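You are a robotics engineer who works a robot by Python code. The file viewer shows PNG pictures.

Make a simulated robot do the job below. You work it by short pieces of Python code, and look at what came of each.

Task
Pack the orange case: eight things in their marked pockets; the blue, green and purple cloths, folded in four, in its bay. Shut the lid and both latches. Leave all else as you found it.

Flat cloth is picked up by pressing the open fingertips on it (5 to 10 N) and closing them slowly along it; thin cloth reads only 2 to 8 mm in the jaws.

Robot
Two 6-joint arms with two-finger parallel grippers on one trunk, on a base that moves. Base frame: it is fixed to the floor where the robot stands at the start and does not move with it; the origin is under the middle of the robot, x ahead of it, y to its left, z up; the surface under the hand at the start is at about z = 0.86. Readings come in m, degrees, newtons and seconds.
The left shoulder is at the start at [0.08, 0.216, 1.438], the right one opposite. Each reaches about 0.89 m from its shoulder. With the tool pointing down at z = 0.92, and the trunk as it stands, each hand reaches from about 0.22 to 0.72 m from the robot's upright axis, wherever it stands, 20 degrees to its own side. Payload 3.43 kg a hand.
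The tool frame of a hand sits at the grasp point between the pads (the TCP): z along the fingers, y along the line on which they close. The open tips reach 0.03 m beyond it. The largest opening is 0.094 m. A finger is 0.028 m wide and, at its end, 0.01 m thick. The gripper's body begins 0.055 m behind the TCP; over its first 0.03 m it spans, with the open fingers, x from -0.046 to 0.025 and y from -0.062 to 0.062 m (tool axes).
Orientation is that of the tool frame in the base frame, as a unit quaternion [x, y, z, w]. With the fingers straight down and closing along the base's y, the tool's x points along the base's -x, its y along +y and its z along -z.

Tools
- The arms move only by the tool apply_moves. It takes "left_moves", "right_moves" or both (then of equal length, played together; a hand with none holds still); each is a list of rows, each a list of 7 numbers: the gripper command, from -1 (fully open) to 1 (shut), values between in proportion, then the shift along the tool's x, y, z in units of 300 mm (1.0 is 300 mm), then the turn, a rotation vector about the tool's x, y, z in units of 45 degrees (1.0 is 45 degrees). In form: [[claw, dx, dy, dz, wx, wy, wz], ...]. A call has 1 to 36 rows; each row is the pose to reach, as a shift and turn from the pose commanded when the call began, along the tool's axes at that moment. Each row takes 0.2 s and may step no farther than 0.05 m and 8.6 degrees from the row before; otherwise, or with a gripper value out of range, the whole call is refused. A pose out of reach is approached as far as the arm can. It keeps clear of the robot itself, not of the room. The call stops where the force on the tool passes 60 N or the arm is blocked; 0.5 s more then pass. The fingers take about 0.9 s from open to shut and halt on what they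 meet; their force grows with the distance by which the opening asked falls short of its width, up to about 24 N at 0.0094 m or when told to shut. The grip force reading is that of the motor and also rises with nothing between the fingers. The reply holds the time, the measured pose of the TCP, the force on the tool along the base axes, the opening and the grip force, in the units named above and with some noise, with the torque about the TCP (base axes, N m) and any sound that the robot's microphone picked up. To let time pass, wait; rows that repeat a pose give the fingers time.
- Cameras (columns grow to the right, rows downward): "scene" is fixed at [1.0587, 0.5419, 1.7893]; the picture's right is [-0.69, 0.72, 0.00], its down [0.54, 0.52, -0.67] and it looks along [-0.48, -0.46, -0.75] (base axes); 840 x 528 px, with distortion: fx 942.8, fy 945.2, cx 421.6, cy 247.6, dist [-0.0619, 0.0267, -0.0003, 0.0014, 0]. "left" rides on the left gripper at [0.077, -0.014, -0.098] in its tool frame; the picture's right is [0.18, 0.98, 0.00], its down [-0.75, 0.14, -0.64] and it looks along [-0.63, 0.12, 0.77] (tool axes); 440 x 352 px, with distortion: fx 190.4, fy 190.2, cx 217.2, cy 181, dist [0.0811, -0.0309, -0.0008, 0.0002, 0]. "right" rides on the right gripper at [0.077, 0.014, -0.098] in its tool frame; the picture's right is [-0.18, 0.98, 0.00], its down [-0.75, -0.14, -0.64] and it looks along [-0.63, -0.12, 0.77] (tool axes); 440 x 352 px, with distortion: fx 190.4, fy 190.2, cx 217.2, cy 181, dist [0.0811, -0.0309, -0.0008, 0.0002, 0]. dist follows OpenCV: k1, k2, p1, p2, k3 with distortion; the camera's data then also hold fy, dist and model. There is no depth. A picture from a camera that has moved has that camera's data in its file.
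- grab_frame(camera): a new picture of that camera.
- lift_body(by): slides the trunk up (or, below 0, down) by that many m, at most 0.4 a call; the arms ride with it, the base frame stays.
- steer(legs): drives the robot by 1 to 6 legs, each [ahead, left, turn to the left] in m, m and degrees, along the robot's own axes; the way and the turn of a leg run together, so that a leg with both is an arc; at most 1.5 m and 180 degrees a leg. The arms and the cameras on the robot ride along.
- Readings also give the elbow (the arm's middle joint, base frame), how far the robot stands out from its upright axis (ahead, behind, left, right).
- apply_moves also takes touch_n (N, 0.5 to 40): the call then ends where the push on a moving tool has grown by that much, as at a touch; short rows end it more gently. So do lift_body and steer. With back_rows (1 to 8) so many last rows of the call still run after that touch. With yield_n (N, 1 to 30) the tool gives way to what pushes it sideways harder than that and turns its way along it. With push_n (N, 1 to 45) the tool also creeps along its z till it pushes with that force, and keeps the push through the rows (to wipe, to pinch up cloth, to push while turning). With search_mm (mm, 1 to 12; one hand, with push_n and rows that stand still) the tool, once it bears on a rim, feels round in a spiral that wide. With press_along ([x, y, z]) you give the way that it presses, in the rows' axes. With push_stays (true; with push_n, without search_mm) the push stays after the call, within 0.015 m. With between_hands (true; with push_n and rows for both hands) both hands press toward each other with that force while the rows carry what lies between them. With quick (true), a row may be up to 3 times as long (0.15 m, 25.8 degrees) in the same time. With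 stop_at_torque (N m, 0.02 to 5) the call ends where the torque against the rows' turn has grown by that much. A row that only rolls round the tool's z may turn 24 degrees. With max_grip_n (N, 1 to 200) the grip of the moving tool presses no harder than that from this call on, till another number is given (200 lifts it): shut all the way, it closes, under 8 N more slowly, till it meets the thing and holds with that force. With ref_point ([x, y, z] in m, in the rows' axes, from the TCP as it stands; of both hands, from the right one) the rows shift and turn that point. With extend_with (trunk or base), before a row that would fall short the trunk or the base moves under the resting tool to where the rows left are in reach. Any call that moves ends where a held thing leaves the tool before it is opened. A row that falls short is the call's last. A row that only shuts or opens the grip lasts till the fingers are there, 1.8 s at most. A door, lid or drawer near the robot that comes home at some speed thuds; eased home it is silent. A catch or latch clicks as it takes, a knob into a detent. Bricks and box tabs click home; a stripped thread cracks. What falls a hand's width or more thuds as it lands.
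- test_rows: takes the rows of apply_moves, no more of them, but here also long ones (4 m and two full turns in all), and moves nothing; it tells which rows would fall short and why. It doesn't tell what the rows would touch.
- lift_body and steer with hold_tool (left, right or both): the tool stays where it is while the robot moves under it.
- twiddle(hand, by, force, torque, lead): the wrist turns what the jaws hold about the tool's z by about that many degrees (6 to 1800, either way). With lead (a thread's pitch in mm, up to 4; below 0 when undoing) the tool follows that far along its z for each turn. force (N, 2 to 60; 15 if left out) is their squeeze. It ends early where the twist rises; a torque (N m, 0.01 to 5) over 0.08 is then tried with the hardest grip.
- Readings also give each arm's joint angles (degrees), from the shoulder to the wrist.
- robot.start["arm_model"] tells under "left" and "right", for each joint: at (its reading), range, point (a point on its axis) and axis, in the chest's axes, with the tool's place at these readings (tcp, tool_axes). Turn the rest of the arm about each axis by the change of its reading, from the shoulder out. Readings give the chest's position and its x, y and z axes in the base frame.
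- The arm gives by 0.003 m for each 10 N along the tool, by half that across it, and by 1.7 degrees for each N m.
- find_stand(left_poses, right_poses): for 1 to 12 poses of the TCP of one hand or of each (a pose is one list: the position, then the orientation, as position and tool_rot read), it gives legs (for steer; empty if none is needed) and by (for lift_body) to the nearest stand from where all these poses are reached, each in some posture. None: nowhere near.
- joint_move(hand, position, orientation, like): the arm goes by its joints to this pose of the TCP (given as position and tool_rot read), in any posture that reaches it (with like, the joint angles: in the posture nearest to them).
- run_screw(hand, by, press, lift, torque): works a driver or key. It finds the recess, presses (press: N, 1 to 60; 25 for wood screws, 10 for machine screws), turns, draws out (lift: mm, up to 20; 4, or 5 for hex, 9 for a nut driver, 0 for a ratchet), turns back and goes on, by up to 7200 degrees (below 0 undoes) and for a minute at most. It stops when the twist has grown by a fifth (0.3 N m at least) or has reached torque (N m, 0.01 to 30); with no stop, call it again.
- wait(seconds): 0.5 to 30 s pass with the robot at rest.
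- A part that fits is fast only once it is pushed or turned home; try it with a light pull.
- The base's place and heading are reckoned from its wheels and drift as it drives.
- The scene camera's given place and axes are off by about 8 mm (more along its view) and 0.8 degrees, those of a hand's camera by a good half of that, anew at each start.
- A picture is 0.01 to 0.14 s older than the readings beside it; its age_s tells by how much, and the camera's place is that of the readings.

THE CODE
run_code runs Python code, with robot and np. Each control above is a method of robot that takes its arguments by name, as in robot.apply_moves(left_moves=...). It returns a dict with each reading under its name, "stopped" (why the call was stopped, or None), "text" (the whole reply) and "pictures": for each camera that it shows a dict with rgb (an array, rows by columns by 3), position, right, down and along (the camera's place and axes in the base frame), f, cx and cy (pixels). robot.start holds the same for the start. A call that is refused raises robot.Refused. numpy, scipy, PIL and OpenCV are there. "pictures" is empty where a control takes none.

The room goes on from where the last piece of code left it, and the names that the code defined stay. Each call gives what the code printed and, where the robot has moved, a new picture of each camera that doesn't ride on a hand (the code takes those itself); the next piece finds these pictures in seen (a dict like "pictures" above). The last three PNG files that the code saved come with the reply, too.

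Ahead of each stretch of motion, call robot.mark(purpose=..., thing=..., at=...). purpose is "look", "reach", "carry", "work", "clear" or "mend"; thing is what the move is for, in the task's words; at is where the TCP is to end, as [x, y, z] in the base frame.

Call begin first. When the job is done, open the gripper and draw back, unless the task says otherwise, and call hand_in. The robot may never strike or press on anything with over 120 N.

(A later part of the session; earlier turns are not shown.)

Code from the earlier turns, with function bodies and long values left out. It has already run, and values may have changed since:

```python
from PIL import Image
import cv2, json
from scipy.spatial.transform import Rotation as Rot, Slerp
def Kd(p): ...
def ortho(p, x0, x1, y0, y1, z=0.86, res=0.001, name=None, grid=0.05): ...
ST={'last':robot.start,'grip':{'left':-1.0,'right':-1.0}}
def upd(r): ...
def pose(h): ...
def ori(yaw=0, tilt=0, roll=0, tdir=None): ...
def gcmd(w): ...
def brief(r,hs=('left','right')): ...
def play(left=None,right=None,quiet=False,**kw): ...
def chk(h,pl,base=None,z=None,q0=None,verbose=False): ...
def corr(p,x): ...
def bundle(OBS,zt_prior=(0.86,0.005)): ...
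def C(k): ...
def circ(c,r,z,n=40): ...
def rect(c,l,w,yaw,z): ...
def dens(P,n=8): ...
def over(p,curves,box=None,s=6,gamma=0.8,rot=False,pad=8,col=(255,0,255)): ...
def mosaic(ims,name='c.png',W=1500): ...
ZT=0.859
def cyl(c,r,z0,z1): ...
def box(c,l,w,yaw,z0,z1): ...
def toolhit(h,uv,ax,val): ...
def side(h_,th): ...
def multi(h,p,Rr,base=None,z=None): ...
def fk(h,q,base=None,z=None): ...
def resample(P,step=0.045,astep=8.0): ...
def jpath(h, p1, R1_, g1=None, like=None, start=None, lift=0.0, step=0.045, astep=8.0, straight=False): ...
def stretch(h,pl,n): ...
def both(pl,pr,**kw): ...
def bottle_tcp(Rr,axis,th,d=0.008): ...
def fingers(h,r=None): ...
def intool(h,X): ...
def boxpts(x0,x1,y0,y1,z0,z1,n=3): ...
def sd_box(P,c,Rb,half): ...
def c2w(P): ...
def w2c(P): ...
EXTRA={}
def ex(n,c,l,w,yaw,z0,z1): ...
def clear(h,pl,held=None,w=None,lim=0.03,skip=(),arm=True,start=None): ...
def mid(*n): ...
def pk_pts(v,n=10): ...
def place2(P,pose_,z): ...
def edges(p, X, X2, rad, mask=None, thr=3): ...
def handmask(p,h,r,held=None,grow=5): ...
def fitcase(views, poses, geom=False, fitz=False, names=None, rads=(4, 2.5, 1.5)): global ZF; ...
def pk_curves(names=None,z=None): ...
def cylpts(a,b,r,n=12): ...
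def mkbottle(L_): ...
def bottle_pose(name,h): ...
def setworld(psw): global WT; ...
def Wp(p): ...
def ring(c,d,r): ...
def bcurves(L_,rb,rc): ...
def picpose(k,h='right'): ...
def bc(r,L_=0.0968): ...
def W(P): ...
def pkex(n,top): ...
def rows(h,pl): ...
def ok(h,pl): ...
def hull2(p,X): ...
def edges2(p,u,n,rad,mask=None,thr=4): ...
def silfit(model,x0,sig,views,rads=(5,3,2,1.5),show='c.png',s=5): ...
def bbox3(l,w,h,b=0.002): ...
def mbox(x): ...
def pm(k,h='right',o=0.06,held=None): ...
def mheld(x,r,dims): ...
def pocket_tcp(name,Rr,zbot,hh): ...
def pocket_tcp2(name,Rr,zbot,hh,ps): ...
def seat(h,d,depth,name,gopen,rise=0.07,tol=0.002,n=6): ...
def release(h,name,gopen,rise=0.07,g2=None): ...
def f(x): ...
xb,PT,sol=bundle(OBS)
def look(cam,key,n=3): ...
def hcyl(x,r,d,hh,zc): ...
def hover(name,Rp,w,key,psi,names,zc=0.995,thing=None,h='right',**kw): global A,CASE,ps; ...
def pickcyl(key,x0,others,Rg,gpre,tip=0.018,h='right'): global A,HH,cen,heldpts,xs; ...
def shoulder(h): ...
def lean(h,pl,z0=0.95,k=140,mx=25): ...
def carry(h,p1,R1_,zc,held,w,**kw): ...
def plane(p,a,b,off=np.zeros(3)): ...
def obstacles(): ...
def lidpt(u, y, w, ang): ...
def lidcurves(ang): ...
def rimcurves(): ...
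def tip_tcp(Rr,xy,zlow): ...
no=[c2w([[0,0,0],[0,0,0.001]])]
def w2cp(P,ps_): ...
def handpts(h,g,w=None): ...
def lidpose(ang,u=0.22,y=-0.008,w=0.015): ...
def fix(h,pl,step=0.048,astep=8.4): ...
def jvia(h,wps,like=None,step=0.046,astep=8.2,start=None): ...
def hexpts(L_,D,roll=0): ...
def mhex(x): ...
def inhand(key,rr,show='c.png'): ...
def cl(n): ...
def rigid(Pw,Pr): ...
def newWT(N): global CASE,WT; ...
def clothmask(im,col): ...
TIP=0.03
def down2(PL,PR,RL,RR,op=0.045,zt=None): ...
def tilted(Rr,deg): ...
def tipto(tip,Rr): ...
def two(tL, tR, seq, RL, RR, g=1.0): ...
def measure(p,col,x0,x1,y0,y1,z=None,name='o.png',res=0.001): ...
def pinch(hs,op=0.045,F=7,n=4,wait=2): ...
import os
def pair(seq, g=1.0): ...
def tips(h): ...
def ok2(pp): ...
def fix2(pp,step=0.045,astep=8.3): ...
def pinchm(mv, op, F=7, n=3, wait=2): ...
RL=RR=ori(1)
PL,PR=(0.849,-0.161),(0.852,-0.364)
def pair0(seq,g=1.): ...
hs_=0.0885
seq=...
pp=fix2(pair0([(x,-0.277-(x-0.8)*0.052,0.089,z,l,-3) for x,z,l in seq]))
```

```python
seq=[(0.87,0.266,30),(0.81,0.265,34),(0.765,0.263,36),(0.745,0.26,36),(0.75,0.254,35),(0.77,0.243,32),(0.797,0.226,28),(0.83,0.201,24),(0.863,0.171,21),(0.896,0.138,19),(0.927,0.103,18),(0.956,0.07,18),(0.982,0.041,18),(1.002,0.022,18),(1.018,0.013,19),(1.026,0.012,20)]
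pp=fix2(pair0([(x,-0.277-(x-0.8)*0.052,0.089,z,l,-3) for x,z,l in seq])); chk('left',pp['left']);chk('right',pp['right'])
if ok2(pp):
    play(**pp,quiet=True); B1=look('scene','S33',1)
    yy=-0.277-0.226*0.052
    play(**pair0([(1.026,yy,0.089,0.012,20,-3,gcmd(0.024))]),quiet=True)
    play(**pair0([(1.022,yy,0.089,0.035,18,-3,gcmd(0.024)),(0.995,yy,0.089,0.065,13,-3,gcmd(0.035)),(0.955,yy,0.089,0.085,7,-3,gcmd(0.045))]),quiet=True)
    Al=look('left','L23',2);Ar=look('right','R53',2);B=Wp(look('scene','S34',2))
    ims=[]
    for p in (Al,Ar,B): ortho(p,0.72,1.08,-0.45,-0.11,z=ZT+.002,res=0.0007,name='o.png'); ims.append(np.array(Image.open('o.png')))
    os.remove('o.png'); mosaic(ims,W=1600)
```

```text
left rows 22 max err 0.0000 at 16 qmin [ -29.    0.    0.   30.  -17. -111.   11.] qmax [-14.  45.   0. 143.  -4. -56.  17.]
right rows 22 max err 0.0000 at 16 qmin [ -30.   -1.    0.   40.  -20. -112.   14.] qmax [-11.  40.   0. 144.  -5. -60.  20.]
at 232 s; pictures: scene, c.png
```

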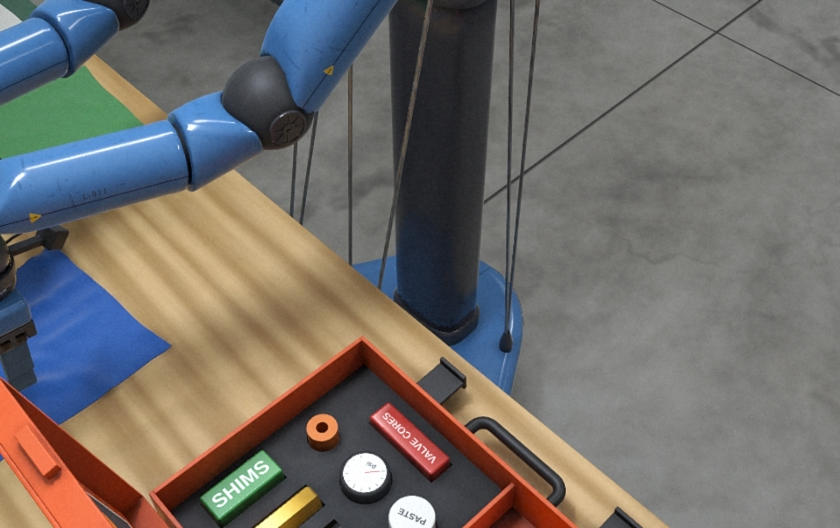

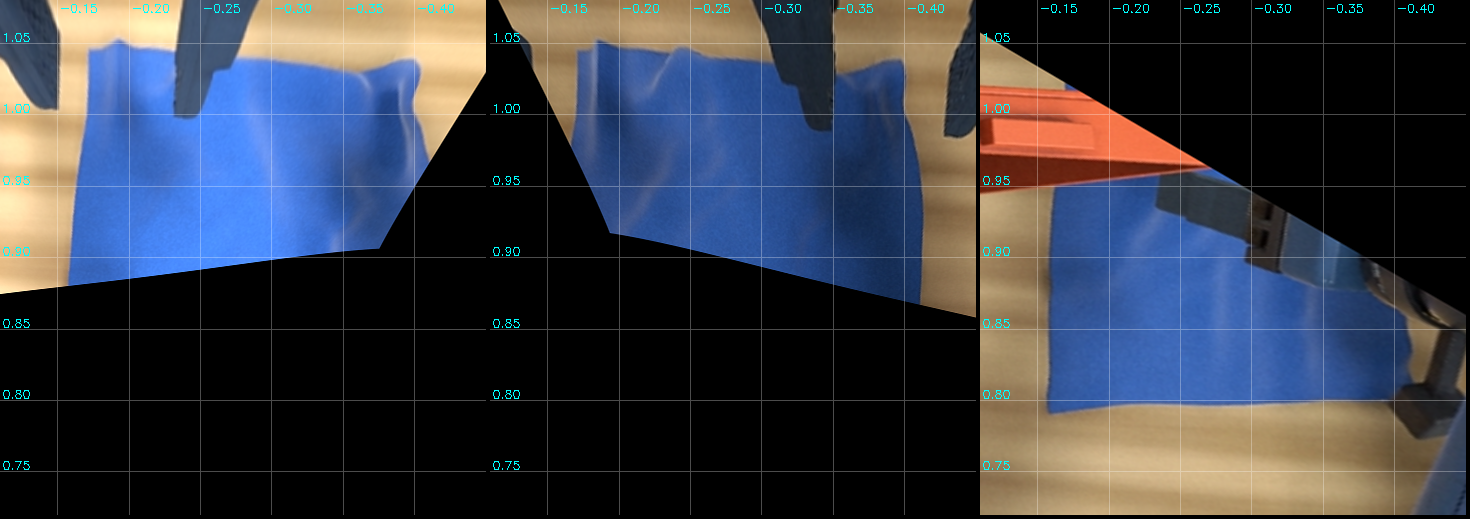

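```python
RL,RR=ori(-94),ori(86)
pl=jvia('left',[([0.918,-0.203,0.945],RL,gcmd(0.045))]); pr=jvia('right',[([0.905,-0.368,0.945],RR,gcmd(0.045))])
robot.mark(purpose='reach',thing='blue cloth',at=[0.918,-0.203,0.89])
both(pl,pr,quiet=True)
Al=look('left','L24',3);Ar=look('right','R54',3);B=Wp(look('scene','S35',3))
ims=[]
for p in (Al,Ar,B): ortho(p,0.74,1.08,-0.45,-0.11,z=ZT+.002,res=0.00065,name='o.png'); ims.append(np.array(Image.open('o.png')))
os.remove('o.png'); mosaic(ims+[over(Al,no,box=(0,0,440,240),s=1.7),over(Ar,no,box=(0,0,440,240),s=1.7)],W=1600)
```

```text
at 235 s; pictures: scene, c.png
```

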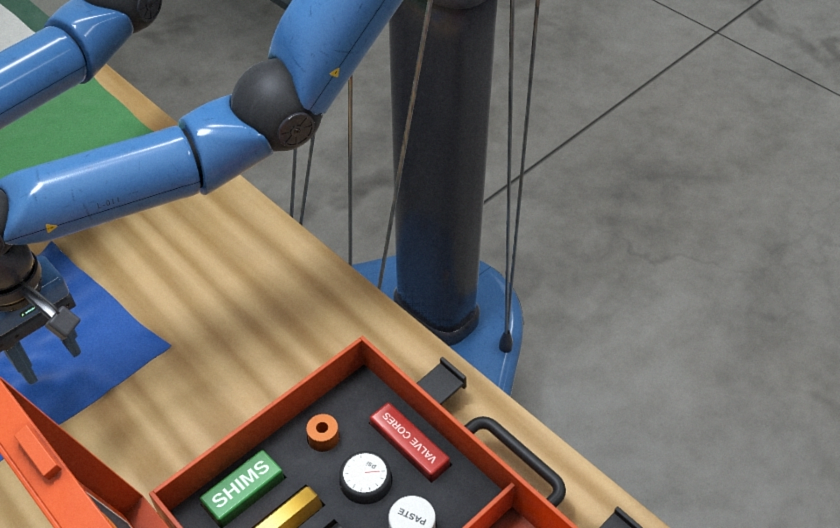

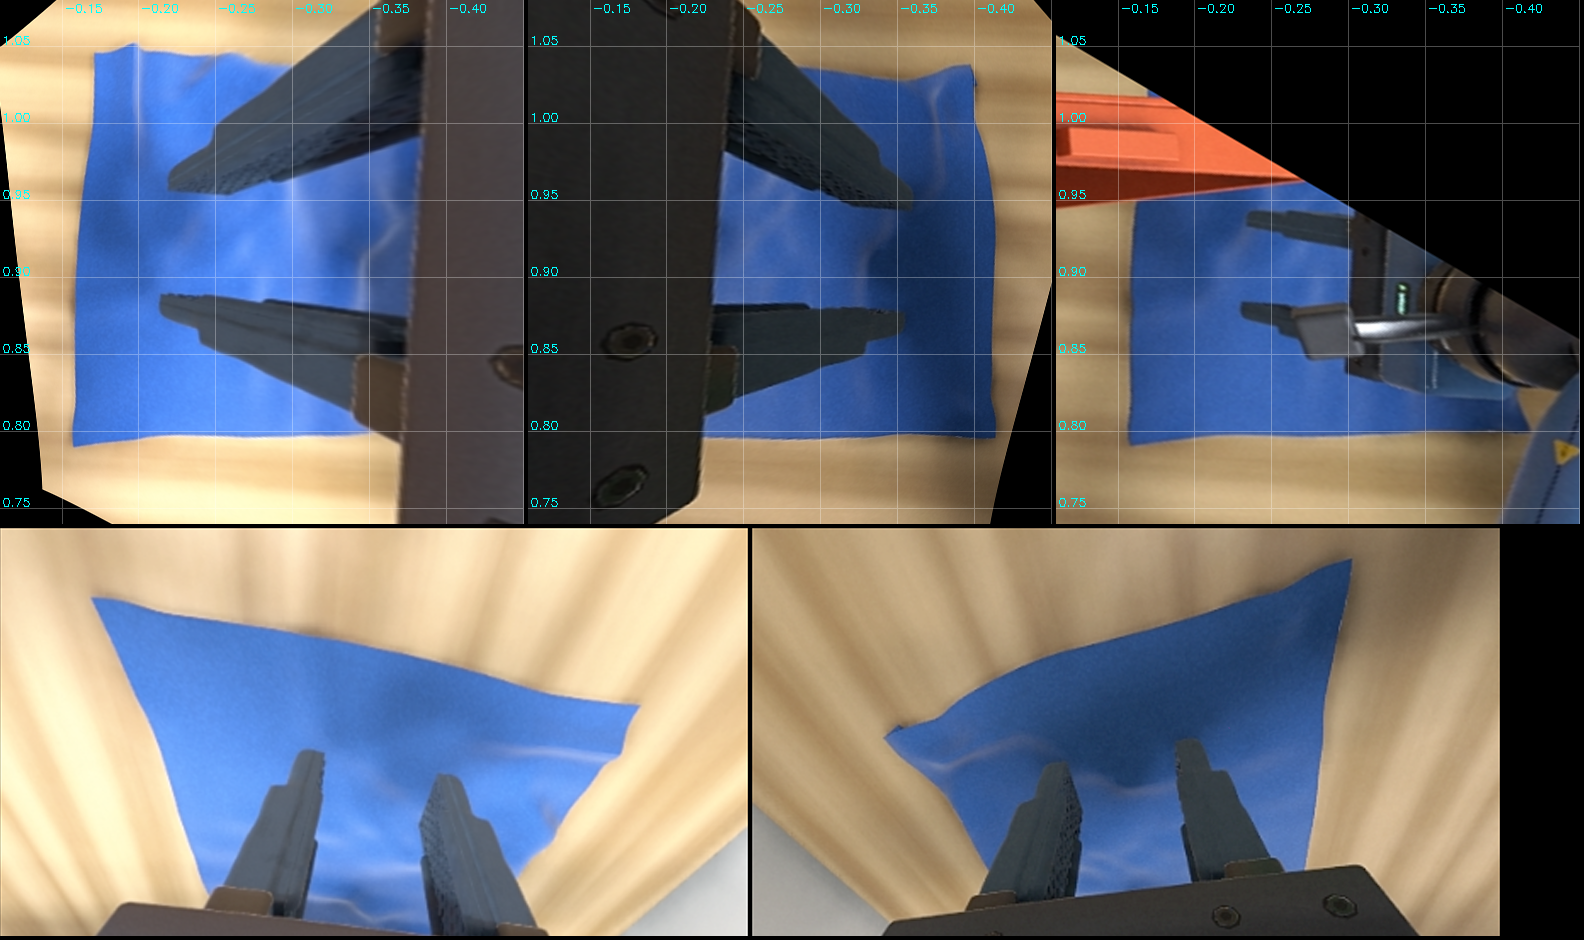

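```python
RL,RR=ori(-89.3),ori(90.7); PL,PR=(0.9215,-0.203),(0.9235,-0.368)
pp={h:[(np.array([*P,ZT+TIP+z]),Rr,gcmd(0.045)) for z in (0.022,0.005)] for h,P,Rr in (('left',PL,RL),('right',PR,RR))}
play(**pp,quiet=True); r=pinch(('left','right'),0.045)
robot.mark(purpose='work',thing='blue cloth',at=[0.92,-0.2,1.02])
pp=fix2(pair([(0.9225,-0.2855,0.0828,z,l,0.7) for z,l in ((0.007,0),(0.018,0),(0.04,0),(0.065,0),(0.09,2),(0.112,4),(0.13,6))]))
if ok2(pp) and max(r['left_opening'],r['right_opening'])<0.009:
    play(**pp); Al=look('left','L25',1);Ar=look('right','R55',1);B=look('scene','S36',1)
    mosaic([over(Al,no,box=(100,0,340,200),s=2.5),over(Ar,no,box=(100,0,340,200),s=2.5,gamma=0.7),over(B,no,box=(0,250,160,460),s=2.4)],W=1800)
```

```text
t=242.9 stopped=None
 left p=[0.9218, -0.2034, 0.8914] q=[0.703, 0.711, 0.003, 0.004] F=[-0.8, -0.8, 6.7] open=0.0027 gf=4.6 j=[-15.5, 36.0, 0.0, 47.7, 0.0, -83.2, -73.2]
 right p=[0.9243, -0.3674, 0.8916] q=[0.71, -0.704, 0.0, -0.002] F=[0.3, -0.1, 7.3] open=0.0039 gf=9.1 j=[-12.3, 35.5, 0.0, 48.6, 0.1, -83.9, -78.8]
  >left joints allow a turn about the tool's z of: [100.0, -240.0]
  >right joints allow a turn about the tool's z of: [250.0, -90.0]
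t=244.8 stopped=None
 left p=[0.9183, -0.2023, 1.0128] q=[0.702, 0.711, 0.034, 0.034] F=[-0.7, 1.6, -1.6] open=0.0023 gf=4.9 j=[-16.2, 31.4, 0.0, 77.6, -1.8, -103.8, -73.0]
 right p=[0.9202, -0.3684, 1.0156] q=[0.712, -0.7, 0.035, -0.035] F=[-0.5, -1.3, -1.1] open=0.0023 gf=5.7 j=[-12.8, 30.7, 0.0, 79.3, -1.2, -104.4, -79.2]
  >left joints allow a turn about the tool's z of: [100.0, -240.0]
  >right joints allow a turn about the tool's z of: [250.0, -90.0]
at 245 s; pictures: scene, c.png
```

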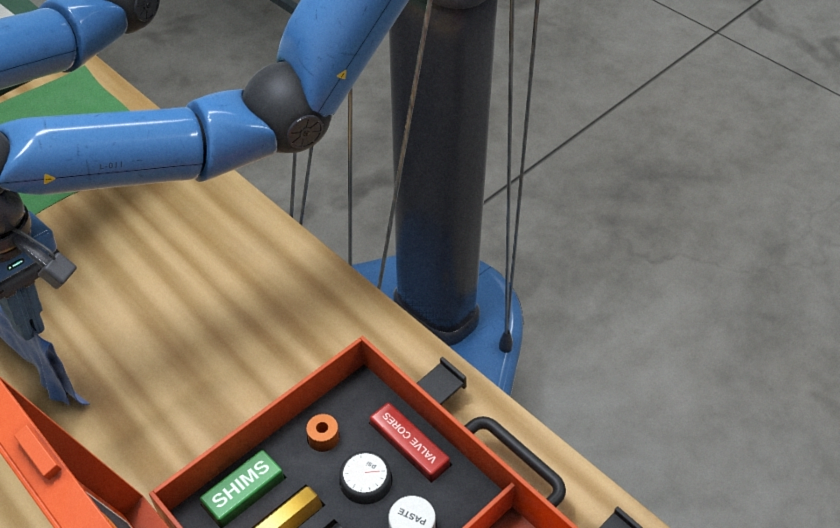

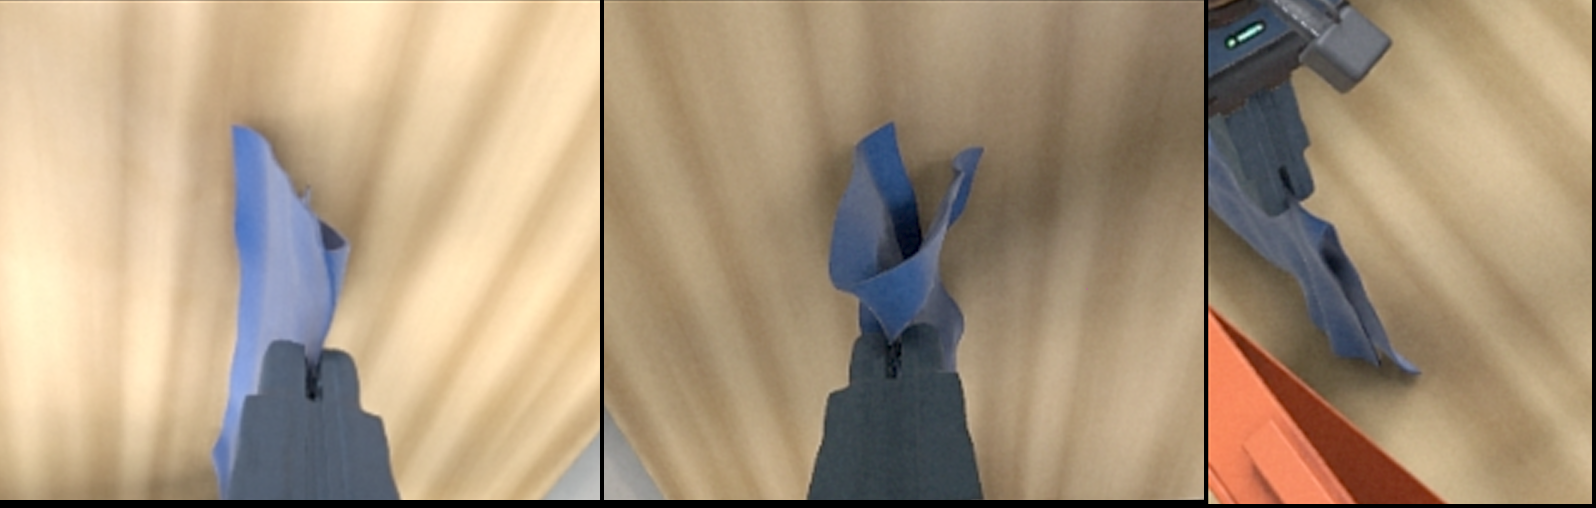

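```python
import inspect
print(PT, EXTRA)
p=look('scene','S200',1)
Image.fromarray(p['rgb']).resize((1260,792),Image.LANCZOS).save('s.png')
```

```text
{'fBR': array([0.9195, 0.0351, 0.8813]), 'fFR': array([0.6495, 0.0443, 0.881 ]), 'fdFL': array([0.905 , 0.1413, 0.881 ]), 'fdFR': array([0.9071, 0.1077, 0.881 ]), 'fdNL': array([0.8004, 0.1451, 0.8808]), 'fdNR': array([0.7994, 0.1128, 0.8812]), 'fgFL': array([0.903 , 0.1939, 0.881 ]), 'fgFR': array([0.9026, 0.1606, 0.881 ]), 'fgNL': array([0.8044, 0.1991, 0.881 ]), 'fgNR': array([0.8044, 0.1639, 0.8811]), 'fgauge': array([0.7501, 0.1542, 0.8807]), 'foFL': array([0.9135, 0.2522, 0.881 ]), 'foFR': array([0.9124, 0.2148, 0.881 ]), 'foNL': array([0.7989, 0.2566, 0.881 ]), 'foNR': array([0.7994, 0.2181, 0.881 ]), 'fpaste': array([0.7504, 0.2283, 0.881 ]), 'fsFL': array([0.8944, 0.0888, 0.8809]), 'fsFR': array([0.8942, 0.0513, 0.8813]), 'fsNL': array([0.8087, 0.0913, 0.881 ]), 'fsNR': array([0.8076, 0.0541, 0.8812]), 'fspacer': array([0.7477, 0.0828, 0.8808]), 'fvFL': array([0.7036, 0.2076, 0.8811]), 'fvFR': array([0.7   , 0.1053, 0.881 ]), 'fvNL': array([0.6719, 0.208 , 0.881 ]), 'fvNR': array([0.6681, 0.1062, 0.881 ]), 'ospacer': array([ 0.8554, -0.2175,  0.8949]), 'rBL': array([0.9433, 0.4627, 0.9285]), 'rBR': array([0.9313, 0.0295, 0.9283]), 'rFL': array([0.6613, 0.478 , 0.9285]), 'rFR': array([0.6454, 0.0389, 0.9287]), 'tbFL': array([ 0.8319, -0.1711,  0.8587]), 'tbFR': array([ 0.8198, -0.4288,  0.8589]), 'tbNL': array([ 0.5706, -0.1551,  0.8587]), 'tbNR': array([ 0.5585, -0.4152,  0.8587]), 'tgFL': array([ 0.8225, -0.4709,  0.8585]), 'tgFR': array([ 0.8095, -0.7288,  0.8587]), 'tgNL': array([ 0.5612, -0.4546,  0.8585]), 'tgNR': array([ 0.5494, -0.7151,  0.8588]), 'wFL': array([ 0.8061, -0.8154,  0.8549]), 'wNL': array([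 0.5511, -0.8069,  0.8563]), 'wNR': array([ 0.5514, -1.0641,  0.8509])} {'purple': (array([ 1.0236, -0.6293,  0.8795]), Rotation.from_matrix(array([[ 1.    ,  0.0083,  0.    ],
                            [-0.0083,  1.    , -0.    ],
                            [-0.    ,  0.    ,  1.    ]])), array([0.075 , 0.1   , 0.0205])), 'degr_in': (array([0.8651, 0.1749, 0.878 ]), Rotation.from_matrix(array([[ 0.9985,  0.0543,  0.    ],
                            [-0.0543,  0.9985, -0.    ],
                            [-0.    ,  0.    ,  1.    ]])), array([0.0483, 0.0158, 0.019 ])), 'oil_in': (array([0.8682, 0.2308, 0.88  ]), Rotation.from_matrix(array([[ 0.9985,  0.0543,  0.    ],
                            [-0.0543,  0.9985, -0.    ],
                            [-0.    ,  0.    ,  1.    ]])), array([0.0569, 0.0177, 0.021 ])), 'shims_in': (array([0.8594, 0.0673, 0.8785]), Rotation.from_matrix(array([[ 0.9985,  0.0543,  0.    ],
                            [-0.0543,  0.9985, -0.    ],
                            [-0.    ,  0.    ,  1.    ]])), array([0.0419, 0.0176, 0.0195])), 'paste_in': (array([0.7642, 0.2263, 0.8805]), Rotation.from_matrix(array([[ 0.9985,  0.0546,  0.    ],
                            [-0.0546,  0.9985, -0.    ],
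                            [-0.    ,  0.    ,  1.    ]])), array([0.0237, 0.0237, 0.0215])), 'spacer_in': (array([0.7563, 0.0809, 0.8805]), Rotation.from_matrix(array([[ 0.9985,  0.0546,  0.    ],
                            [-0.0546,  0.9985, -0.    ],
                            [-0.    ,  0.    ,  1.    ]])), array([0.0165, 0.0165, 0.0215])), 'gauge_in': (array([0.7602, 0.1524, 0.8785]), Rotation.from_matrix(array([[ 0.9985,  0.0546,  0.    ],
                            [-0.0546,  0.9985, -0.    ],
                            [-0.    ,  0.    ,  1.    ]])), array([0.0269, 0.0269, 0.0195])), 'valve_in': (array([0.6958, 0.1559, 0.8775]), Rotation.from_matrix(array([[ 0.9985,  0.055 ,  0.    ],
                            [-0.055 ,  0.9985, -0.    ],
                            [-0.    ,  0.    ,  1.    ]])), array([0.0146, 0.0495, 0.0185])), 'drift_in': (array([0.8621, 0.1229, 0.876 ]), Rotation.from_matrix(array([[ 0.9985,  0.055 ,  0.    ],
                            [-0.055 ,  0.9985, -0.    ],
                            [-0.    ,  0.    ,  1.    ]])), array([0.0518, 0.0152, 0.017 ]))}
at 247 s; pictures: s.png
```

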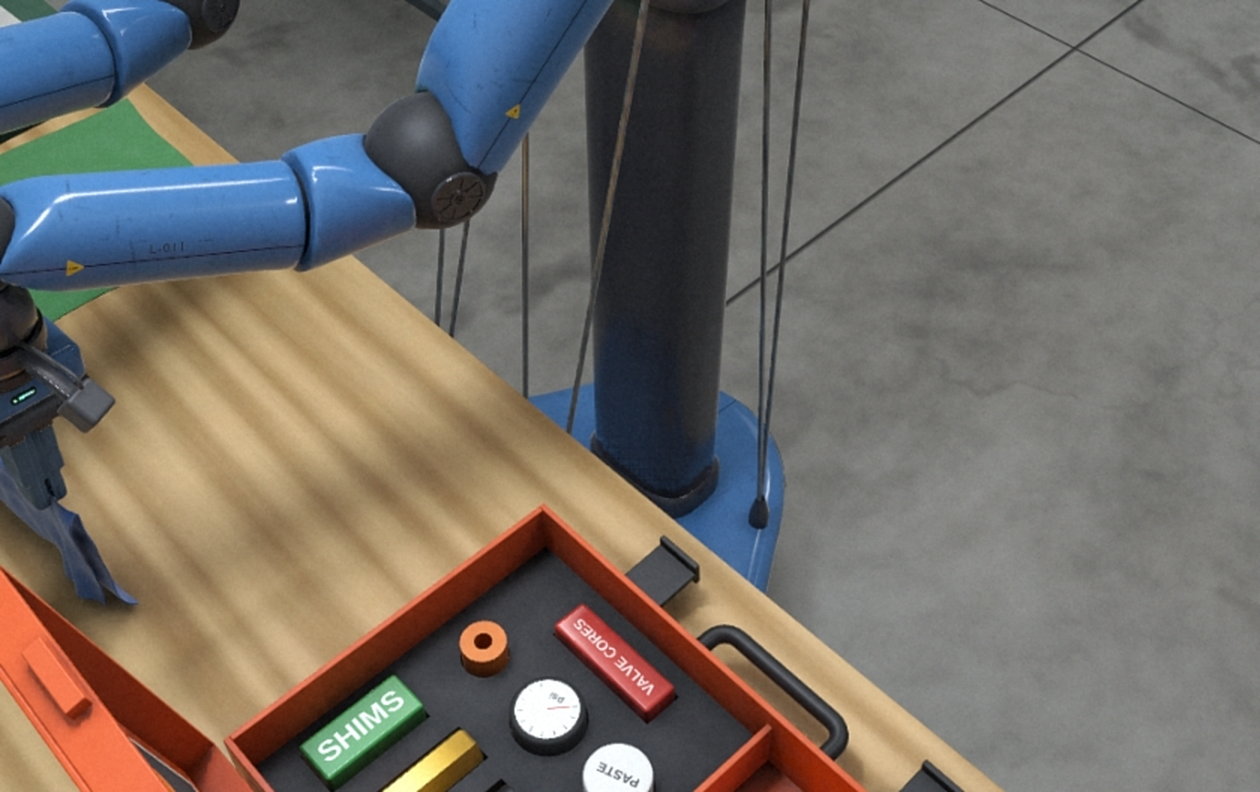

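```python
a=look('left','L200',1); b=look('right','R200',1)
mosaic([cv2.resize(a['rgb'],None,fx=1.7,fy=1.7),cv2.resize(b['rgb'],None,fx=1.7,fy=1.7)],'c.png',W=1600)
print(pose('left'),pose('right'))
```

```text
(array([ 0.919 , -0.2023,  1.013 ]), Rotation.from_matrix(array([[-0.0127,  0.9954,  0.0946],
                            [ 0.9999,  0.0125,  0.0026],
                            [ 0.0014,  0.0946, -0.9955]]))) (array([ 0.9196, -0.3693,  1.0149]), Rotation.from_matrix(array([[ 0.0173, -0.995 ,  0.0983],
                            [-0.9998, -0.0172,  0.0022],
                            [-0.0005, -0.0983, -0.9952]])))
at 247 s; pictures: c.png
```

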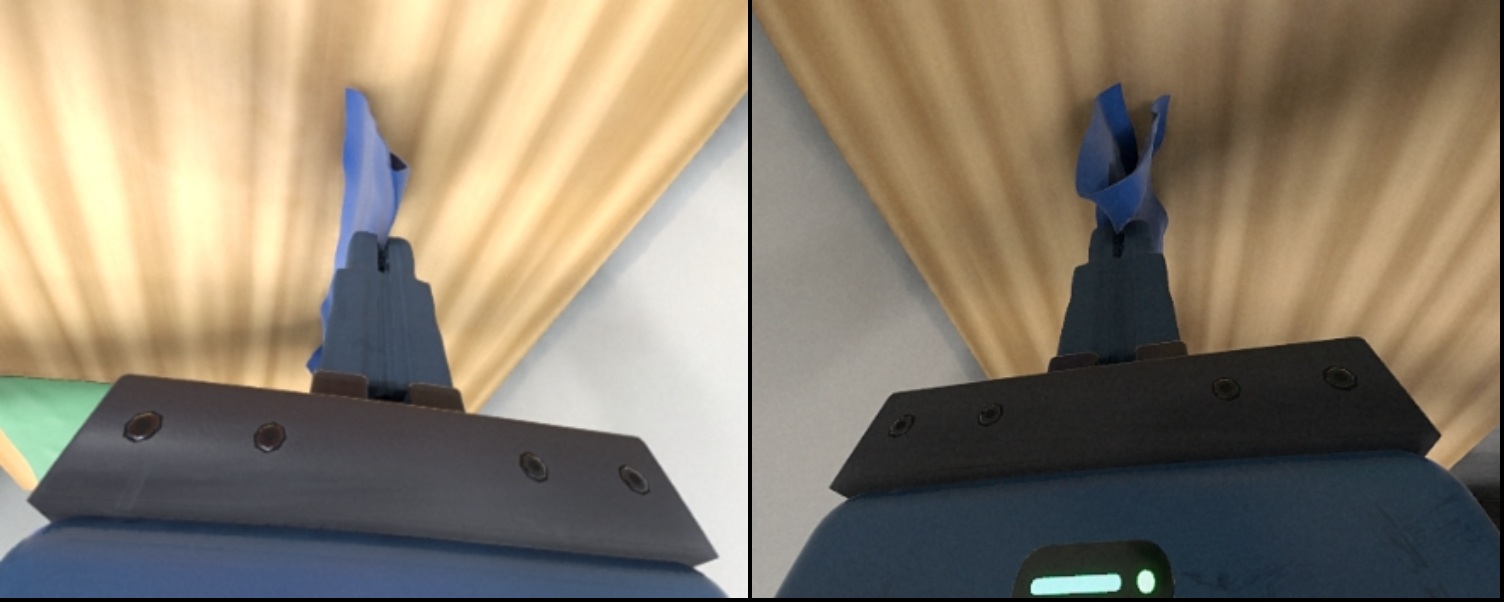

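```python
def pairT(seq,g=1.,out=0.):
    # seq: (mid x, mid y, half span, tip height, lean, yaw[, grip]); out = each body leans outward by so many degrees
    o={'left':[],'right':[]}
    for s in seq:
        x,y,hs_,z,l,yw=s[:6]; f_=np.array([np.cos(np.radians(yw)),np.sin(np.radians(yw)),0]); l_=np.array([-f_[1],f_[0],0])
        ou=s[7] if len(s)>7 else out
        for h,sg in (('left',1),('right',-1)):
            Rr=Rot.from_rotvec(-l_*np.radians(l))*Rot.from_rotvec(-f_*np.radians(ou*sg))*ori(yw-90*sg)
            o[h].append((tipto(np.array([x,y,ZT+z])+sg*hs_*l_,Rr),Rr,s[6] if len(s)>6 and s[6] is not None else g))
    return o
t=pairT([(0.76,-0.25,0.045,0.0,0,0)],out=10); print(t['left'][0][0],t['right'][0][0])
def tr(pp):
    return robot.test_rows(left_moves=rows('left',pp['left']),right_moves=rows('right',pp['right']))['text']
for yw in (0,-35):
  for ou in (0,5,10):
    for hs_ in (0.043,0.05,0.056):
        pp=pairT([(0.76,-0.25,0.09,0.06,0,yw),(0.76,-0.25,hs_,0.03,0,yw),(0.76,-0.25,hs_,0.0,0,yw)],out=ou)
        print(yw,ou,hs_,tr(pp)[:260].replace('\n',' '))
```

```text
[ 0.76   -0.1998  0.8885] [ 0.76   -0.3002  0.8885]
0 0 0.043 every row is in reach
0 0 0.05 every row is in reach
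0 0 0.056 every row is in reach
0 5 0.043 every row is in reach
0 5 0.05 every row is in reach
0 5 0.056 every row is in reach
0 10 0.043 every row is in reach
0 10 0.05 every row is in reach
0 10 0.056 every row is in reach
-35 0 0.043 every row is in reach
-35 0 0.05 every row is in reach
-35 0 0.056 every row is in reach
-35 5 0.043 every row is in reach
-35 5 0.05 every row is in reach
-35 5 0.056 every row is in reach
-35 10 0.043 every row is in reach
-35 10 0.05 every row is in reach
-35 10 0.056 every row is in reach
at 247 s; pictures: scene
```

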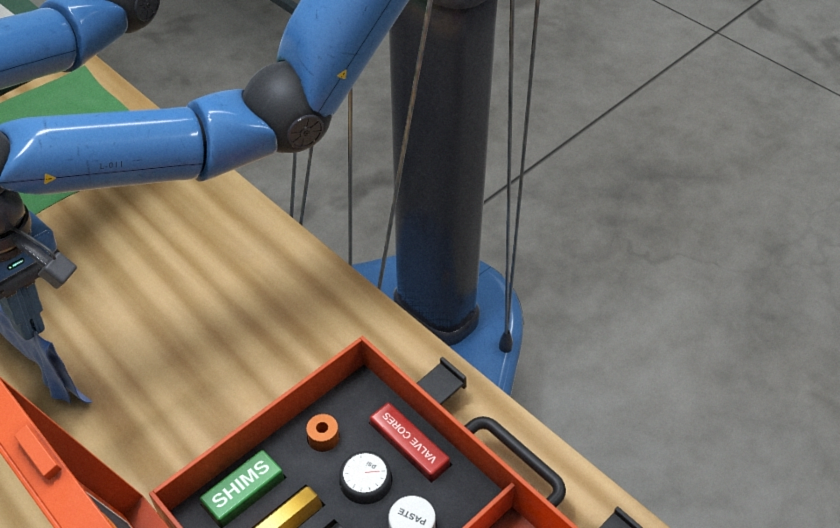

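```python
for hs_ in (0.035,0.025,0.01):
    pp=pairT([(0.76,-0.25,0.09,0.06,0,0),(0.76,-0.25,hs_,0.03,0,0)],out=0); print(hs_,tr(pp)[:400])
for j in robot.start['arm_model']['left']['joints'] if isinstance(robot.start['arm_model']['left'],dict) and 'joints' in robot.start['arm_model']['left'] else [robot.start['arm_model']['left']]: print(j)
```

```text
0.035 every row is in reach
0.025 left hand would fall short: row 2 (row 2: the arm would meet the other arm; short by 0.024 m and 0.0 degrees; another posture of the arm reaches the last pose; with extend_with the robot looks for a place from which the rows are in reach)
right hand would fall short: row 2 (row 2: the arm would meet the other arm; short by 0.012 m and 0.0 degrees; another posture of the arm reaches the last pose; 
0.01 left hand would fall short: row 2 (row 2: the arm would meet the other arm; short by 0.035 m and 0.0 degrees; another posture of the arm reaches the last pose; with extend_with the robot looks for a place from which the rows are in reach)
right hand would fall short: row 2 (row 2: the arm would meet the other arm; short by 0.032 m and 0.0 degrees; another posture of the arm reaches the last pose; 
{'at': [16.97, 26.2, 0.0, 87.92, 0.02, -114.11, -16.95], 'range': [[-107.0, 107.0], [-66.0, 124.0], [0.0, 0.0], [2.0, 147.0], [-164.0, 164.0], [-115.0, 115.0], [-172.0, 172.0]], 'point': [[0.0796, 0.2156, 0.1021], [0.0796, 0.2156, 0.0002], [0.1256, 0.2296, -0.0973], [0.2645, 0.272, -0.3086], [0.3677, 0.3035, -0.3008], [0.5562, 0.361, -0.2125], [0.5562, 0.361, -0.2825]], 'axis': [[-0.0003, 0.0, 1.0], [0.2919, -0.9564, 0.0], [0.0, 0.0, 0.0], [0.2919, -0.9564, 0.0], [-0.8728, -0.2664, -0.4089], [0.2917, -0.9565, 0.0004], [-0.0006, 0.0003, 1.0]], 'slides': [False, False, False, False, False, False,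 False], 'tcp': [0.5563, 0.3609, -0.4175], 'tool_axes': [[-1.0, -0.0002, -0.0006], [-0.0002, 1.0, -0.0003], [0.0006, -0.0003, -1.0]]}
at 247 s; pictures: scene
```

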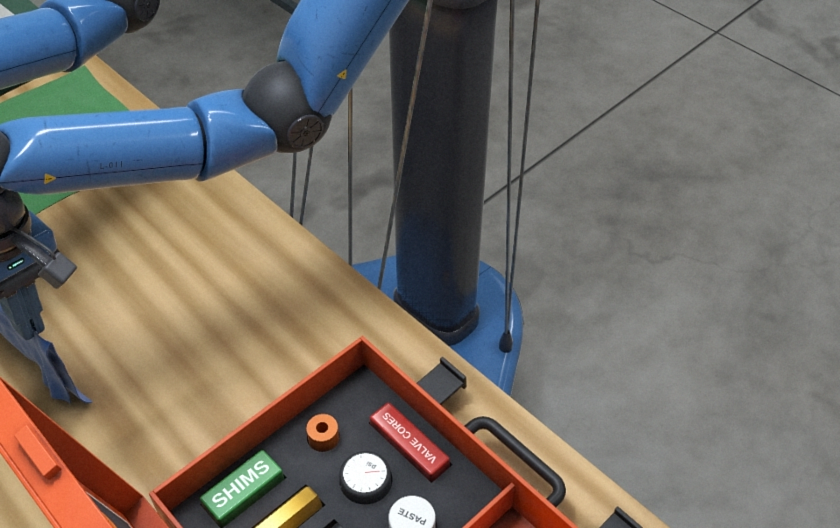

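```python
import re
for yw in (0,-30,-45,-60,-90,45):
  for ou in (0,6):
        pp=pairT([(0.76,-0.25,0.10,0.06,0,yw),(0.76,-0.25,0.015,0.0,0,yw)],out=ou); t=tr(pp)
        s=re.findall(r'row (\d): ([^;]*); short by ([\d.]+) m and ([\d.]+)',t)
        print(yw,ou,s,'min sep %.3f'%(0.03+sum(float(x[2]) for x in s if x[0]=='2')))
for yw in (45,60,75,90):
    f_=np.array([np.cos(np.radians(yw)),np.sin(np.radians(yw))]); c=np.array([0.76,-0.23])-0.06*f_
    pp=pair([(*(c+0.16*f_),0.083,0.128,12,yw),(*(c+0.08*f_),0.083,0.06,18,yw),(*c,0.083,0.012,24,yw),(*(c-0.02*f_),0.083,0.07,18,yw)]); print(yw,tr(pp)[:300])
```

```text
0 0 [('2', 'the arm would meet the other arm', '0.025', '0.0'), ('2', 'the arm would meet the other arm', '0.025', '0.0')] min sep 0.080
0 6 [] min sep 0.030
-30 0 [('2', 'the arm would meet the other arm', '0.025', '0.0'), ('2', 'the arm would meet the other arm', '0.025', '0.0')] min sep 0.080
-30 6 [] min sep 0.030
-45 0 [('2', 'the arm would meet the other arm', '0.026', '0.0'), ('2', 'the arm would meet the other arm', '0.025', '0.0')] min sep 0.081
-45 6 [] min sep 0.030
-60 0 [] min sep 0.030
-60 6 [('2', 'the arm would meet the other arm', '0.019', '0.0'), ('2', 'the arm would meet the other arm', '0.012', '0.0')] min sep 0.061
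-90 0 [('1', 'the arm would meet the other arm', '0.006', '5.0'), ('1', 'the arm would meet the other arm', '0.009', '3.0')] min sep 0.030
-90 6 [('2', 'the arm would meet the other arm', '0.069', '0.0'), ('2', 'the arm would meet the other arm', '0.091', '0.0')] min sep 0.190
45 0 [('2', 'the arm would meet the other arm', '0.025', '0.0'), ('2', 'the arm would meet the other arm', '0.025', '0.0')] min sep 0.080
45 6 [('2', 'the arm would meet the other arm', '0.012', '0.0')] min sep 0.042
45 every row is in reach
60 left hand would fall short: row 1 (row 1: joint 5 at its end (1 is at the shoulder); short by 0.05 m and 15.0 degrees; another posture of the arm reaches the last pose; with extend_with the robot looks for a place from which the rows are in reach)
75 left hand would fall short: row 1, 2, 3, 4 (row 1: joint 5 at its end (1 is at the shoulder); short by 0.095 m and 31.0 degrees; no clear posture reaches the last pose from here; it does with the base -0.071 m ahead and -0.071 to the left; it does with the tool turned by [-14.0, 4.0, 0.0] degrees ab
90 left hand would fall short: row 1, 2, 3, 4 (row 1: joint 5 at its end (1 is at the shoulder); short by 0.13 m and 46.0 degrees; no clear posture reaches the last pose from here; it does with the base -0.141 m ahead and -0.141 to the left; it does with the tool turned by [-15.0, 0.0, 0.0] degrees abo
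at 247 s; pictures: scene
```

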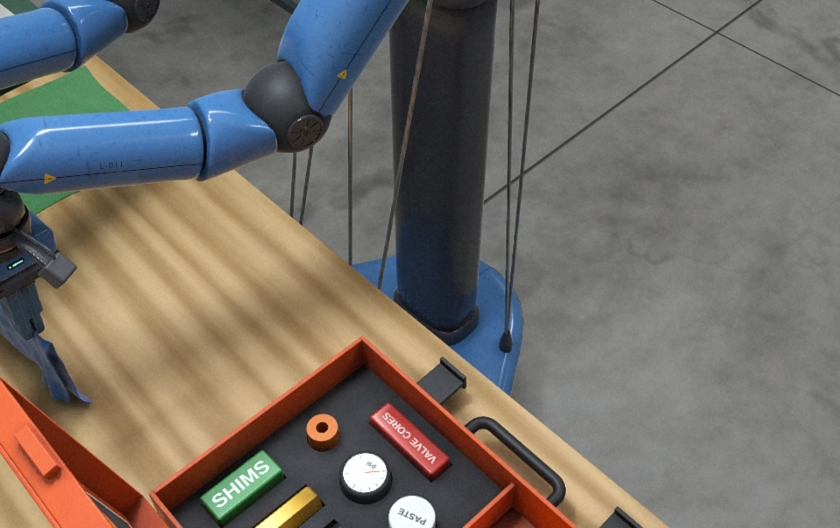

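```python
def layseq(c,yw,hs_,D=0.175,H=0.128,z0=0.0,l0=12,l1=24):
    f_=np.array([np.cos(np.radians(yw)),np.sin(np.radians(yw))])
    S=[(1.0,1.07,0),(0.90,0.96,0),(0.80,0.85,0.1),(0.69,0.70,0.25),(0.56,0.54,0.42),(0.43,0.39,0.58),(0.29,0.255,0.75),(0.16,0.155,0.92),(0.06,0.105,1),(0,0.094,1)]
    return [(*(np.array(c)+a*D*f_),hs_,z0+max(z*H,0.012),l0+(l1-l0)*l,yw) for a,z,l in S]
yw=45; f_=np.array([np.cos(np.radians(yw)),np.sin(np.radians(yw))]); cr=np.array([0.785,-0.255])-0.06*f_
L=layseq(cr,yw,0.0828,l0=14)
a=np.array([0.9225,-0.2855,0.0828,0.13,6,0.7]); b=np.array(L[0])
tr_=[]
for u in (0.06,0.18,0.33,0.5,0.66,0.8,0.92):
    s=a+(b-a)*u; s[3]=0.13+0.018*np.sin(np.pi*min(1,u*1.0+0.1))+0.007*u; s[4]=6+8*min(1,u*1.6); s[:2]+=np.array([0.012,0.008])*np.sin(np.pi*u)
    tr_.append(tuple(s))
pp=pair(tr_+L)
print(np.round(np.array(tr_+L),3))
print(ok2(pp)); chk('left',pp['left']); chk('right',pp['right']); clear('left',pp['left']); clear('right',pp['right'])
```

```text
[[ 0.921 -0.277  0.083  0.139  6.768  3.358]
 [ 0.919 -0.261  0.083  0.145  8.304  8.674]
 [ 0.914 -0.242  0.083  0.15  10.224 15.319]
 [ 0.906 -0.222  0.083  0.151 12.4   22.85 ]
 [ 0.896 -0.205  0.083  0.147 14.    29.938]
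 [ 0.885 -0.191  0.083  0.141 14.    36.14 ]
 [ 0.874 -0.181  0.083  0.136 14.    41.456]
 [ 0.866 -0.174  0.083  0.137 14.    45.   ]
 [ 0.854 -0.186  0.083  0.123 14.    45.   ]
 [ 0.842 -0.198  0.083  0.109 15.    45.   ]
 [ 0.828 -0.212  0.083  0.09  16.5   45.   ]
 [ 0.812 -0.228  0.083  0.069 18.2   45.   ]
 [ 0.796 -0.244  0.083  0.05  19.8   45.   ]
 [ 0.778 -0.262  0.083  0.033 21.5   45.   ]
 [ 0.762 -0.278  0.083  0.02  23.2   45.   ]
 [ 0.75  -0.29   0.083  0.013 24.    45.   ]
 [ 0.743 -0.297  0.083  0.012 24.    45.   ]]
True
left rows 17 max err 0.0000 at 3 qmin [ -48.   -2.    0.   82.  -24. -114.  -71.] qmax [-14.  30.   0. 111.  -2. -99.  -0.]
right rows 17 max err 0.0000 at 13 qmin [ -23.   -0.    0.   76.   -1. -105. -126.] qmax [-10.  33.   0.  99.  14. -79. -81.]
clearance mm: fing-table 8@16 | rows 17
clearance mm: fing-table 8@16 | rows 17
at 247 s; pictures: scene
```

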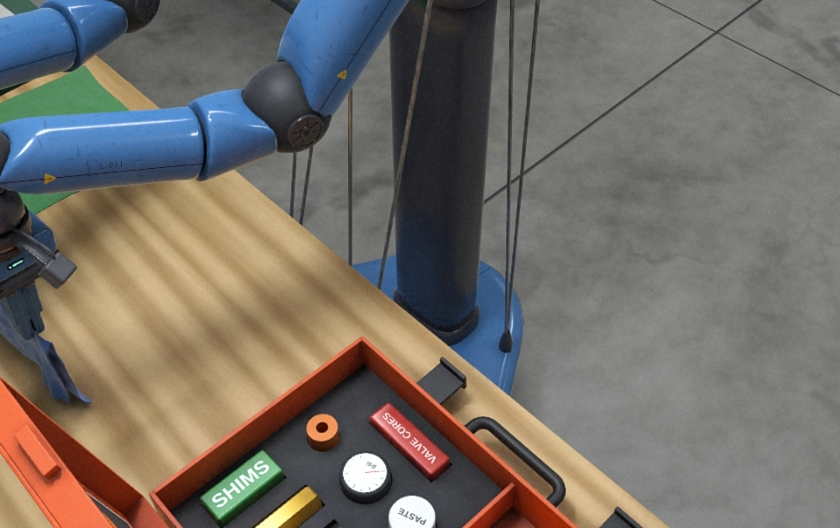

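```python
robot.mark(purpose='work',thing='blue cloth',at=[float(x) for x in pp['right'][-1][0]])
r=play(**pp)
a=look('left','L201',2); b=look('right','R201',2); s=look('scene','S201',2)
mosaic([cv2.resize(a['rgb'],None,fx=1.7,fy=1.7),cv2.resize(b['rgb'],None,fx=1.7,fy=1.7)],'c.png',W=1600)
```

```text
t=251.0 stopped=None
 left p=[0.6756, -0.2478, 0.8969] q=[0.374, 0.904, 0.192, 0.082] F=[-0.2, 1.1, -0.4] open=0.0023 gf=5.0 j=[-48.0, -2.1, 0.0, 100.3, -24.4, -98.8, 0.0]
 right p=[0.794, -0.3634, 0.8983] q=[0.903, -0.374, 0.084, -0.193] F=[-0.6, -2.7, -2.8] open=0.0023 gf=6.0 j=[-10.0, -0.3, 0.0, 98.7, 13.8, -78.3, -126.0]
  >left joints allow a turn about the tool's z of: [170.0, -170.0]
  >right joints allow a turn about the tool's z of: [290.0, -40.0]
at 251 s; pictures: scene, c.png
```

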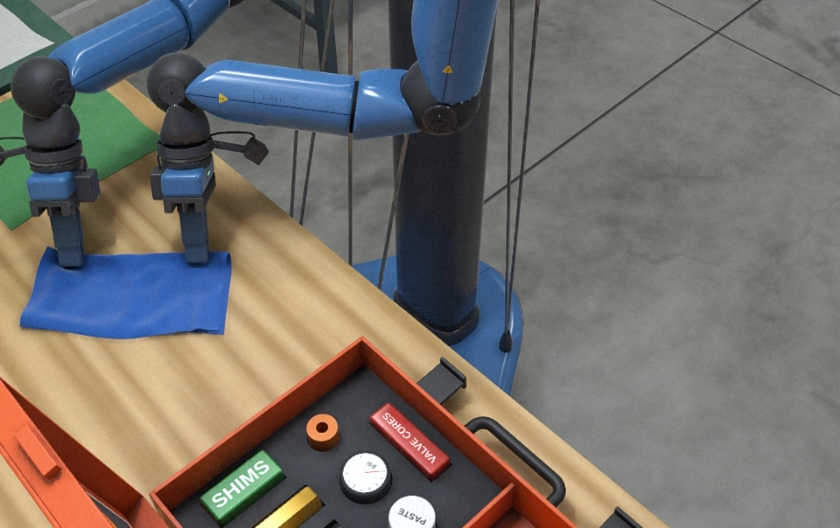

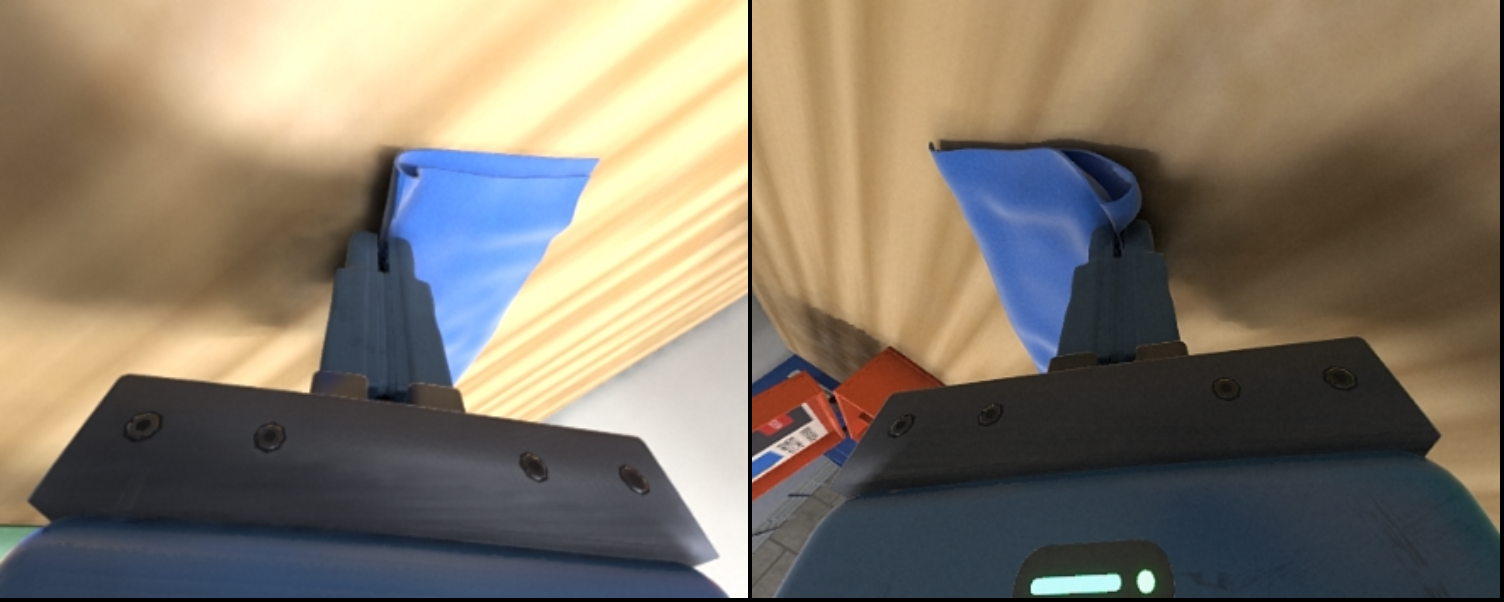

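```python
c_,ang_,P_=measure(Wp(C('S201')),'blue',0.6,1.0,-0.45,-0.05,name='o.png',res=0.0005)
o1=ortho(C('L201'),0.6,1.0,-0.45,-0.05,z=ZT+.003,res=0.0007,name='o1.png'); o2=ortho(C('R201'),0.6,1.0,-0.45,-0.05,z=ZT+.003,res=0.0007,name='o2.png')
mosaic([np.array(Image.open('o1.png')),np.array(Image.open('o2.png'))],'c.png')
import os; os.remove('o1.png'); os.remove('o2.png')
```

```text
centroid [ 0.7783 -0.2626] rect centre [ 0.7779 -0.2647] size 264 144 long axis 131.4 area cm2 322
at 251 s; pictures: o.png, c.png
```

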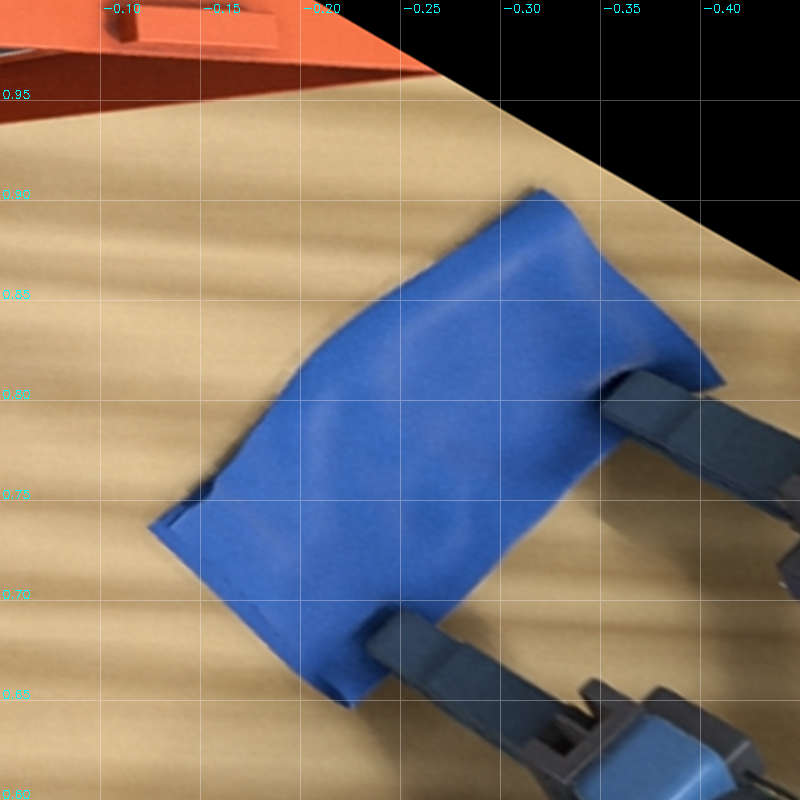

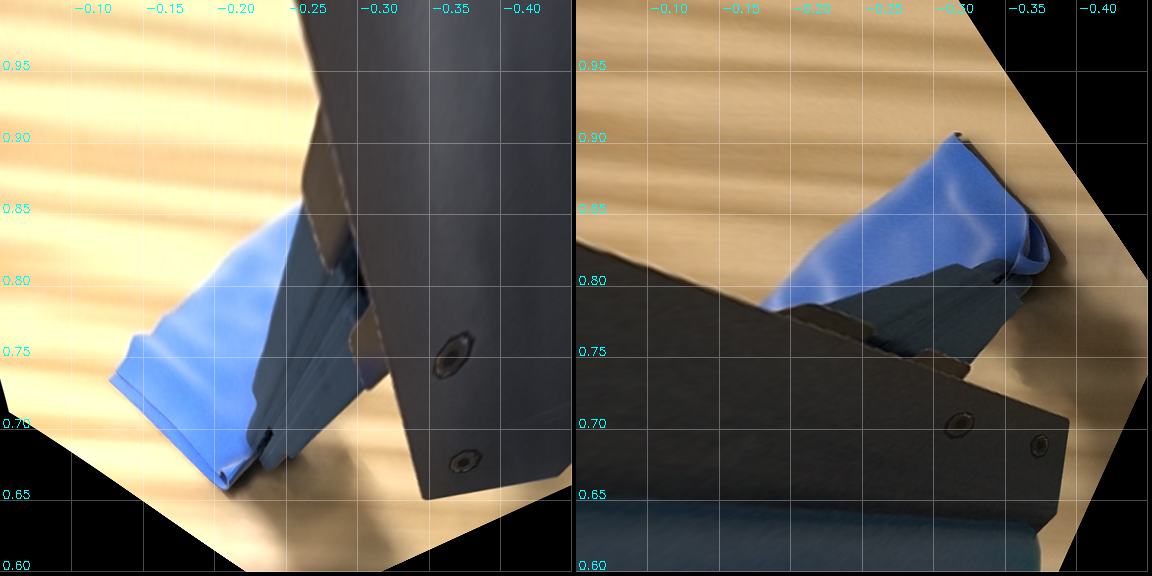

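```python
c2=np.array([0.779,-0.262]); g24=gcmd(0.024); op=0.06; go_=gcmd(op)
rel=lambda a,z,l,g:(*(cr+a*f_),0.0828,z,l,45,g)
seq=[rel(0,0.012,24,g24)+(0,),rel(0,0.012,24,g24)+(0,),rel(-0.008,0.026,24,g24)+(0,),rel(-0.018,0.05,22,g24)+(0,)]
s0=np.array([*(cr-0.018*f_),0.0828,0.05,22,45,g24,0]); s1=np.array([*c2,0.047,0.045,0,-47,go_,6])
N=14
for i in range(1,N+1):
    u=i/N; s=s0+(s1-s0)*u; s[3]+=0.02*np.sin(np.pi*u**0.7); s[4]=22*max(0,1-u*1.15); s[2]=0.0828+(0.047-0.0828)*u**1.5
    seq.append(tuple(s))
pp=pairT(seq)
for h in pp:
    Rr=[pose(h)[1]]+[x[1] for x in pp[h]]; print(np.round([np.degrees((a.inv()*b).magnitude()) for a,b in zip(Rr,Rr[1:])],1))
print(ok2(pp)); chk('left',pp['left']); chk('right',pp['right'])
```

```text
[0.3 0.  0.  2.  7.  7.  7.  6.9 6.9 6.9 6.9 6.9 6.9 6.9 6.9 6.8 6.6 6.6]
[0.4 0.  0.  2.  6.7 6.7 6.7 6.7 6.7 6.7 6.8 6.8 6.8 6.8 6.8 6.8 6.6 6.6]
True
left rows 18 max err 0.0000 at 7 qmin [ -50.   -3.    0.   83.  -24. -107. -115.] qmax [-20.  19.   0. 114.   6. -99.  -0.]
right rows 18 max err 0.0000 at 0 qmin [ -27.   -1.    0.   99.   -0. -104. -126.] qmax [ -9.   5.   0. 112.  14. -79. -16.]
at 251 s; pictures: scene
```

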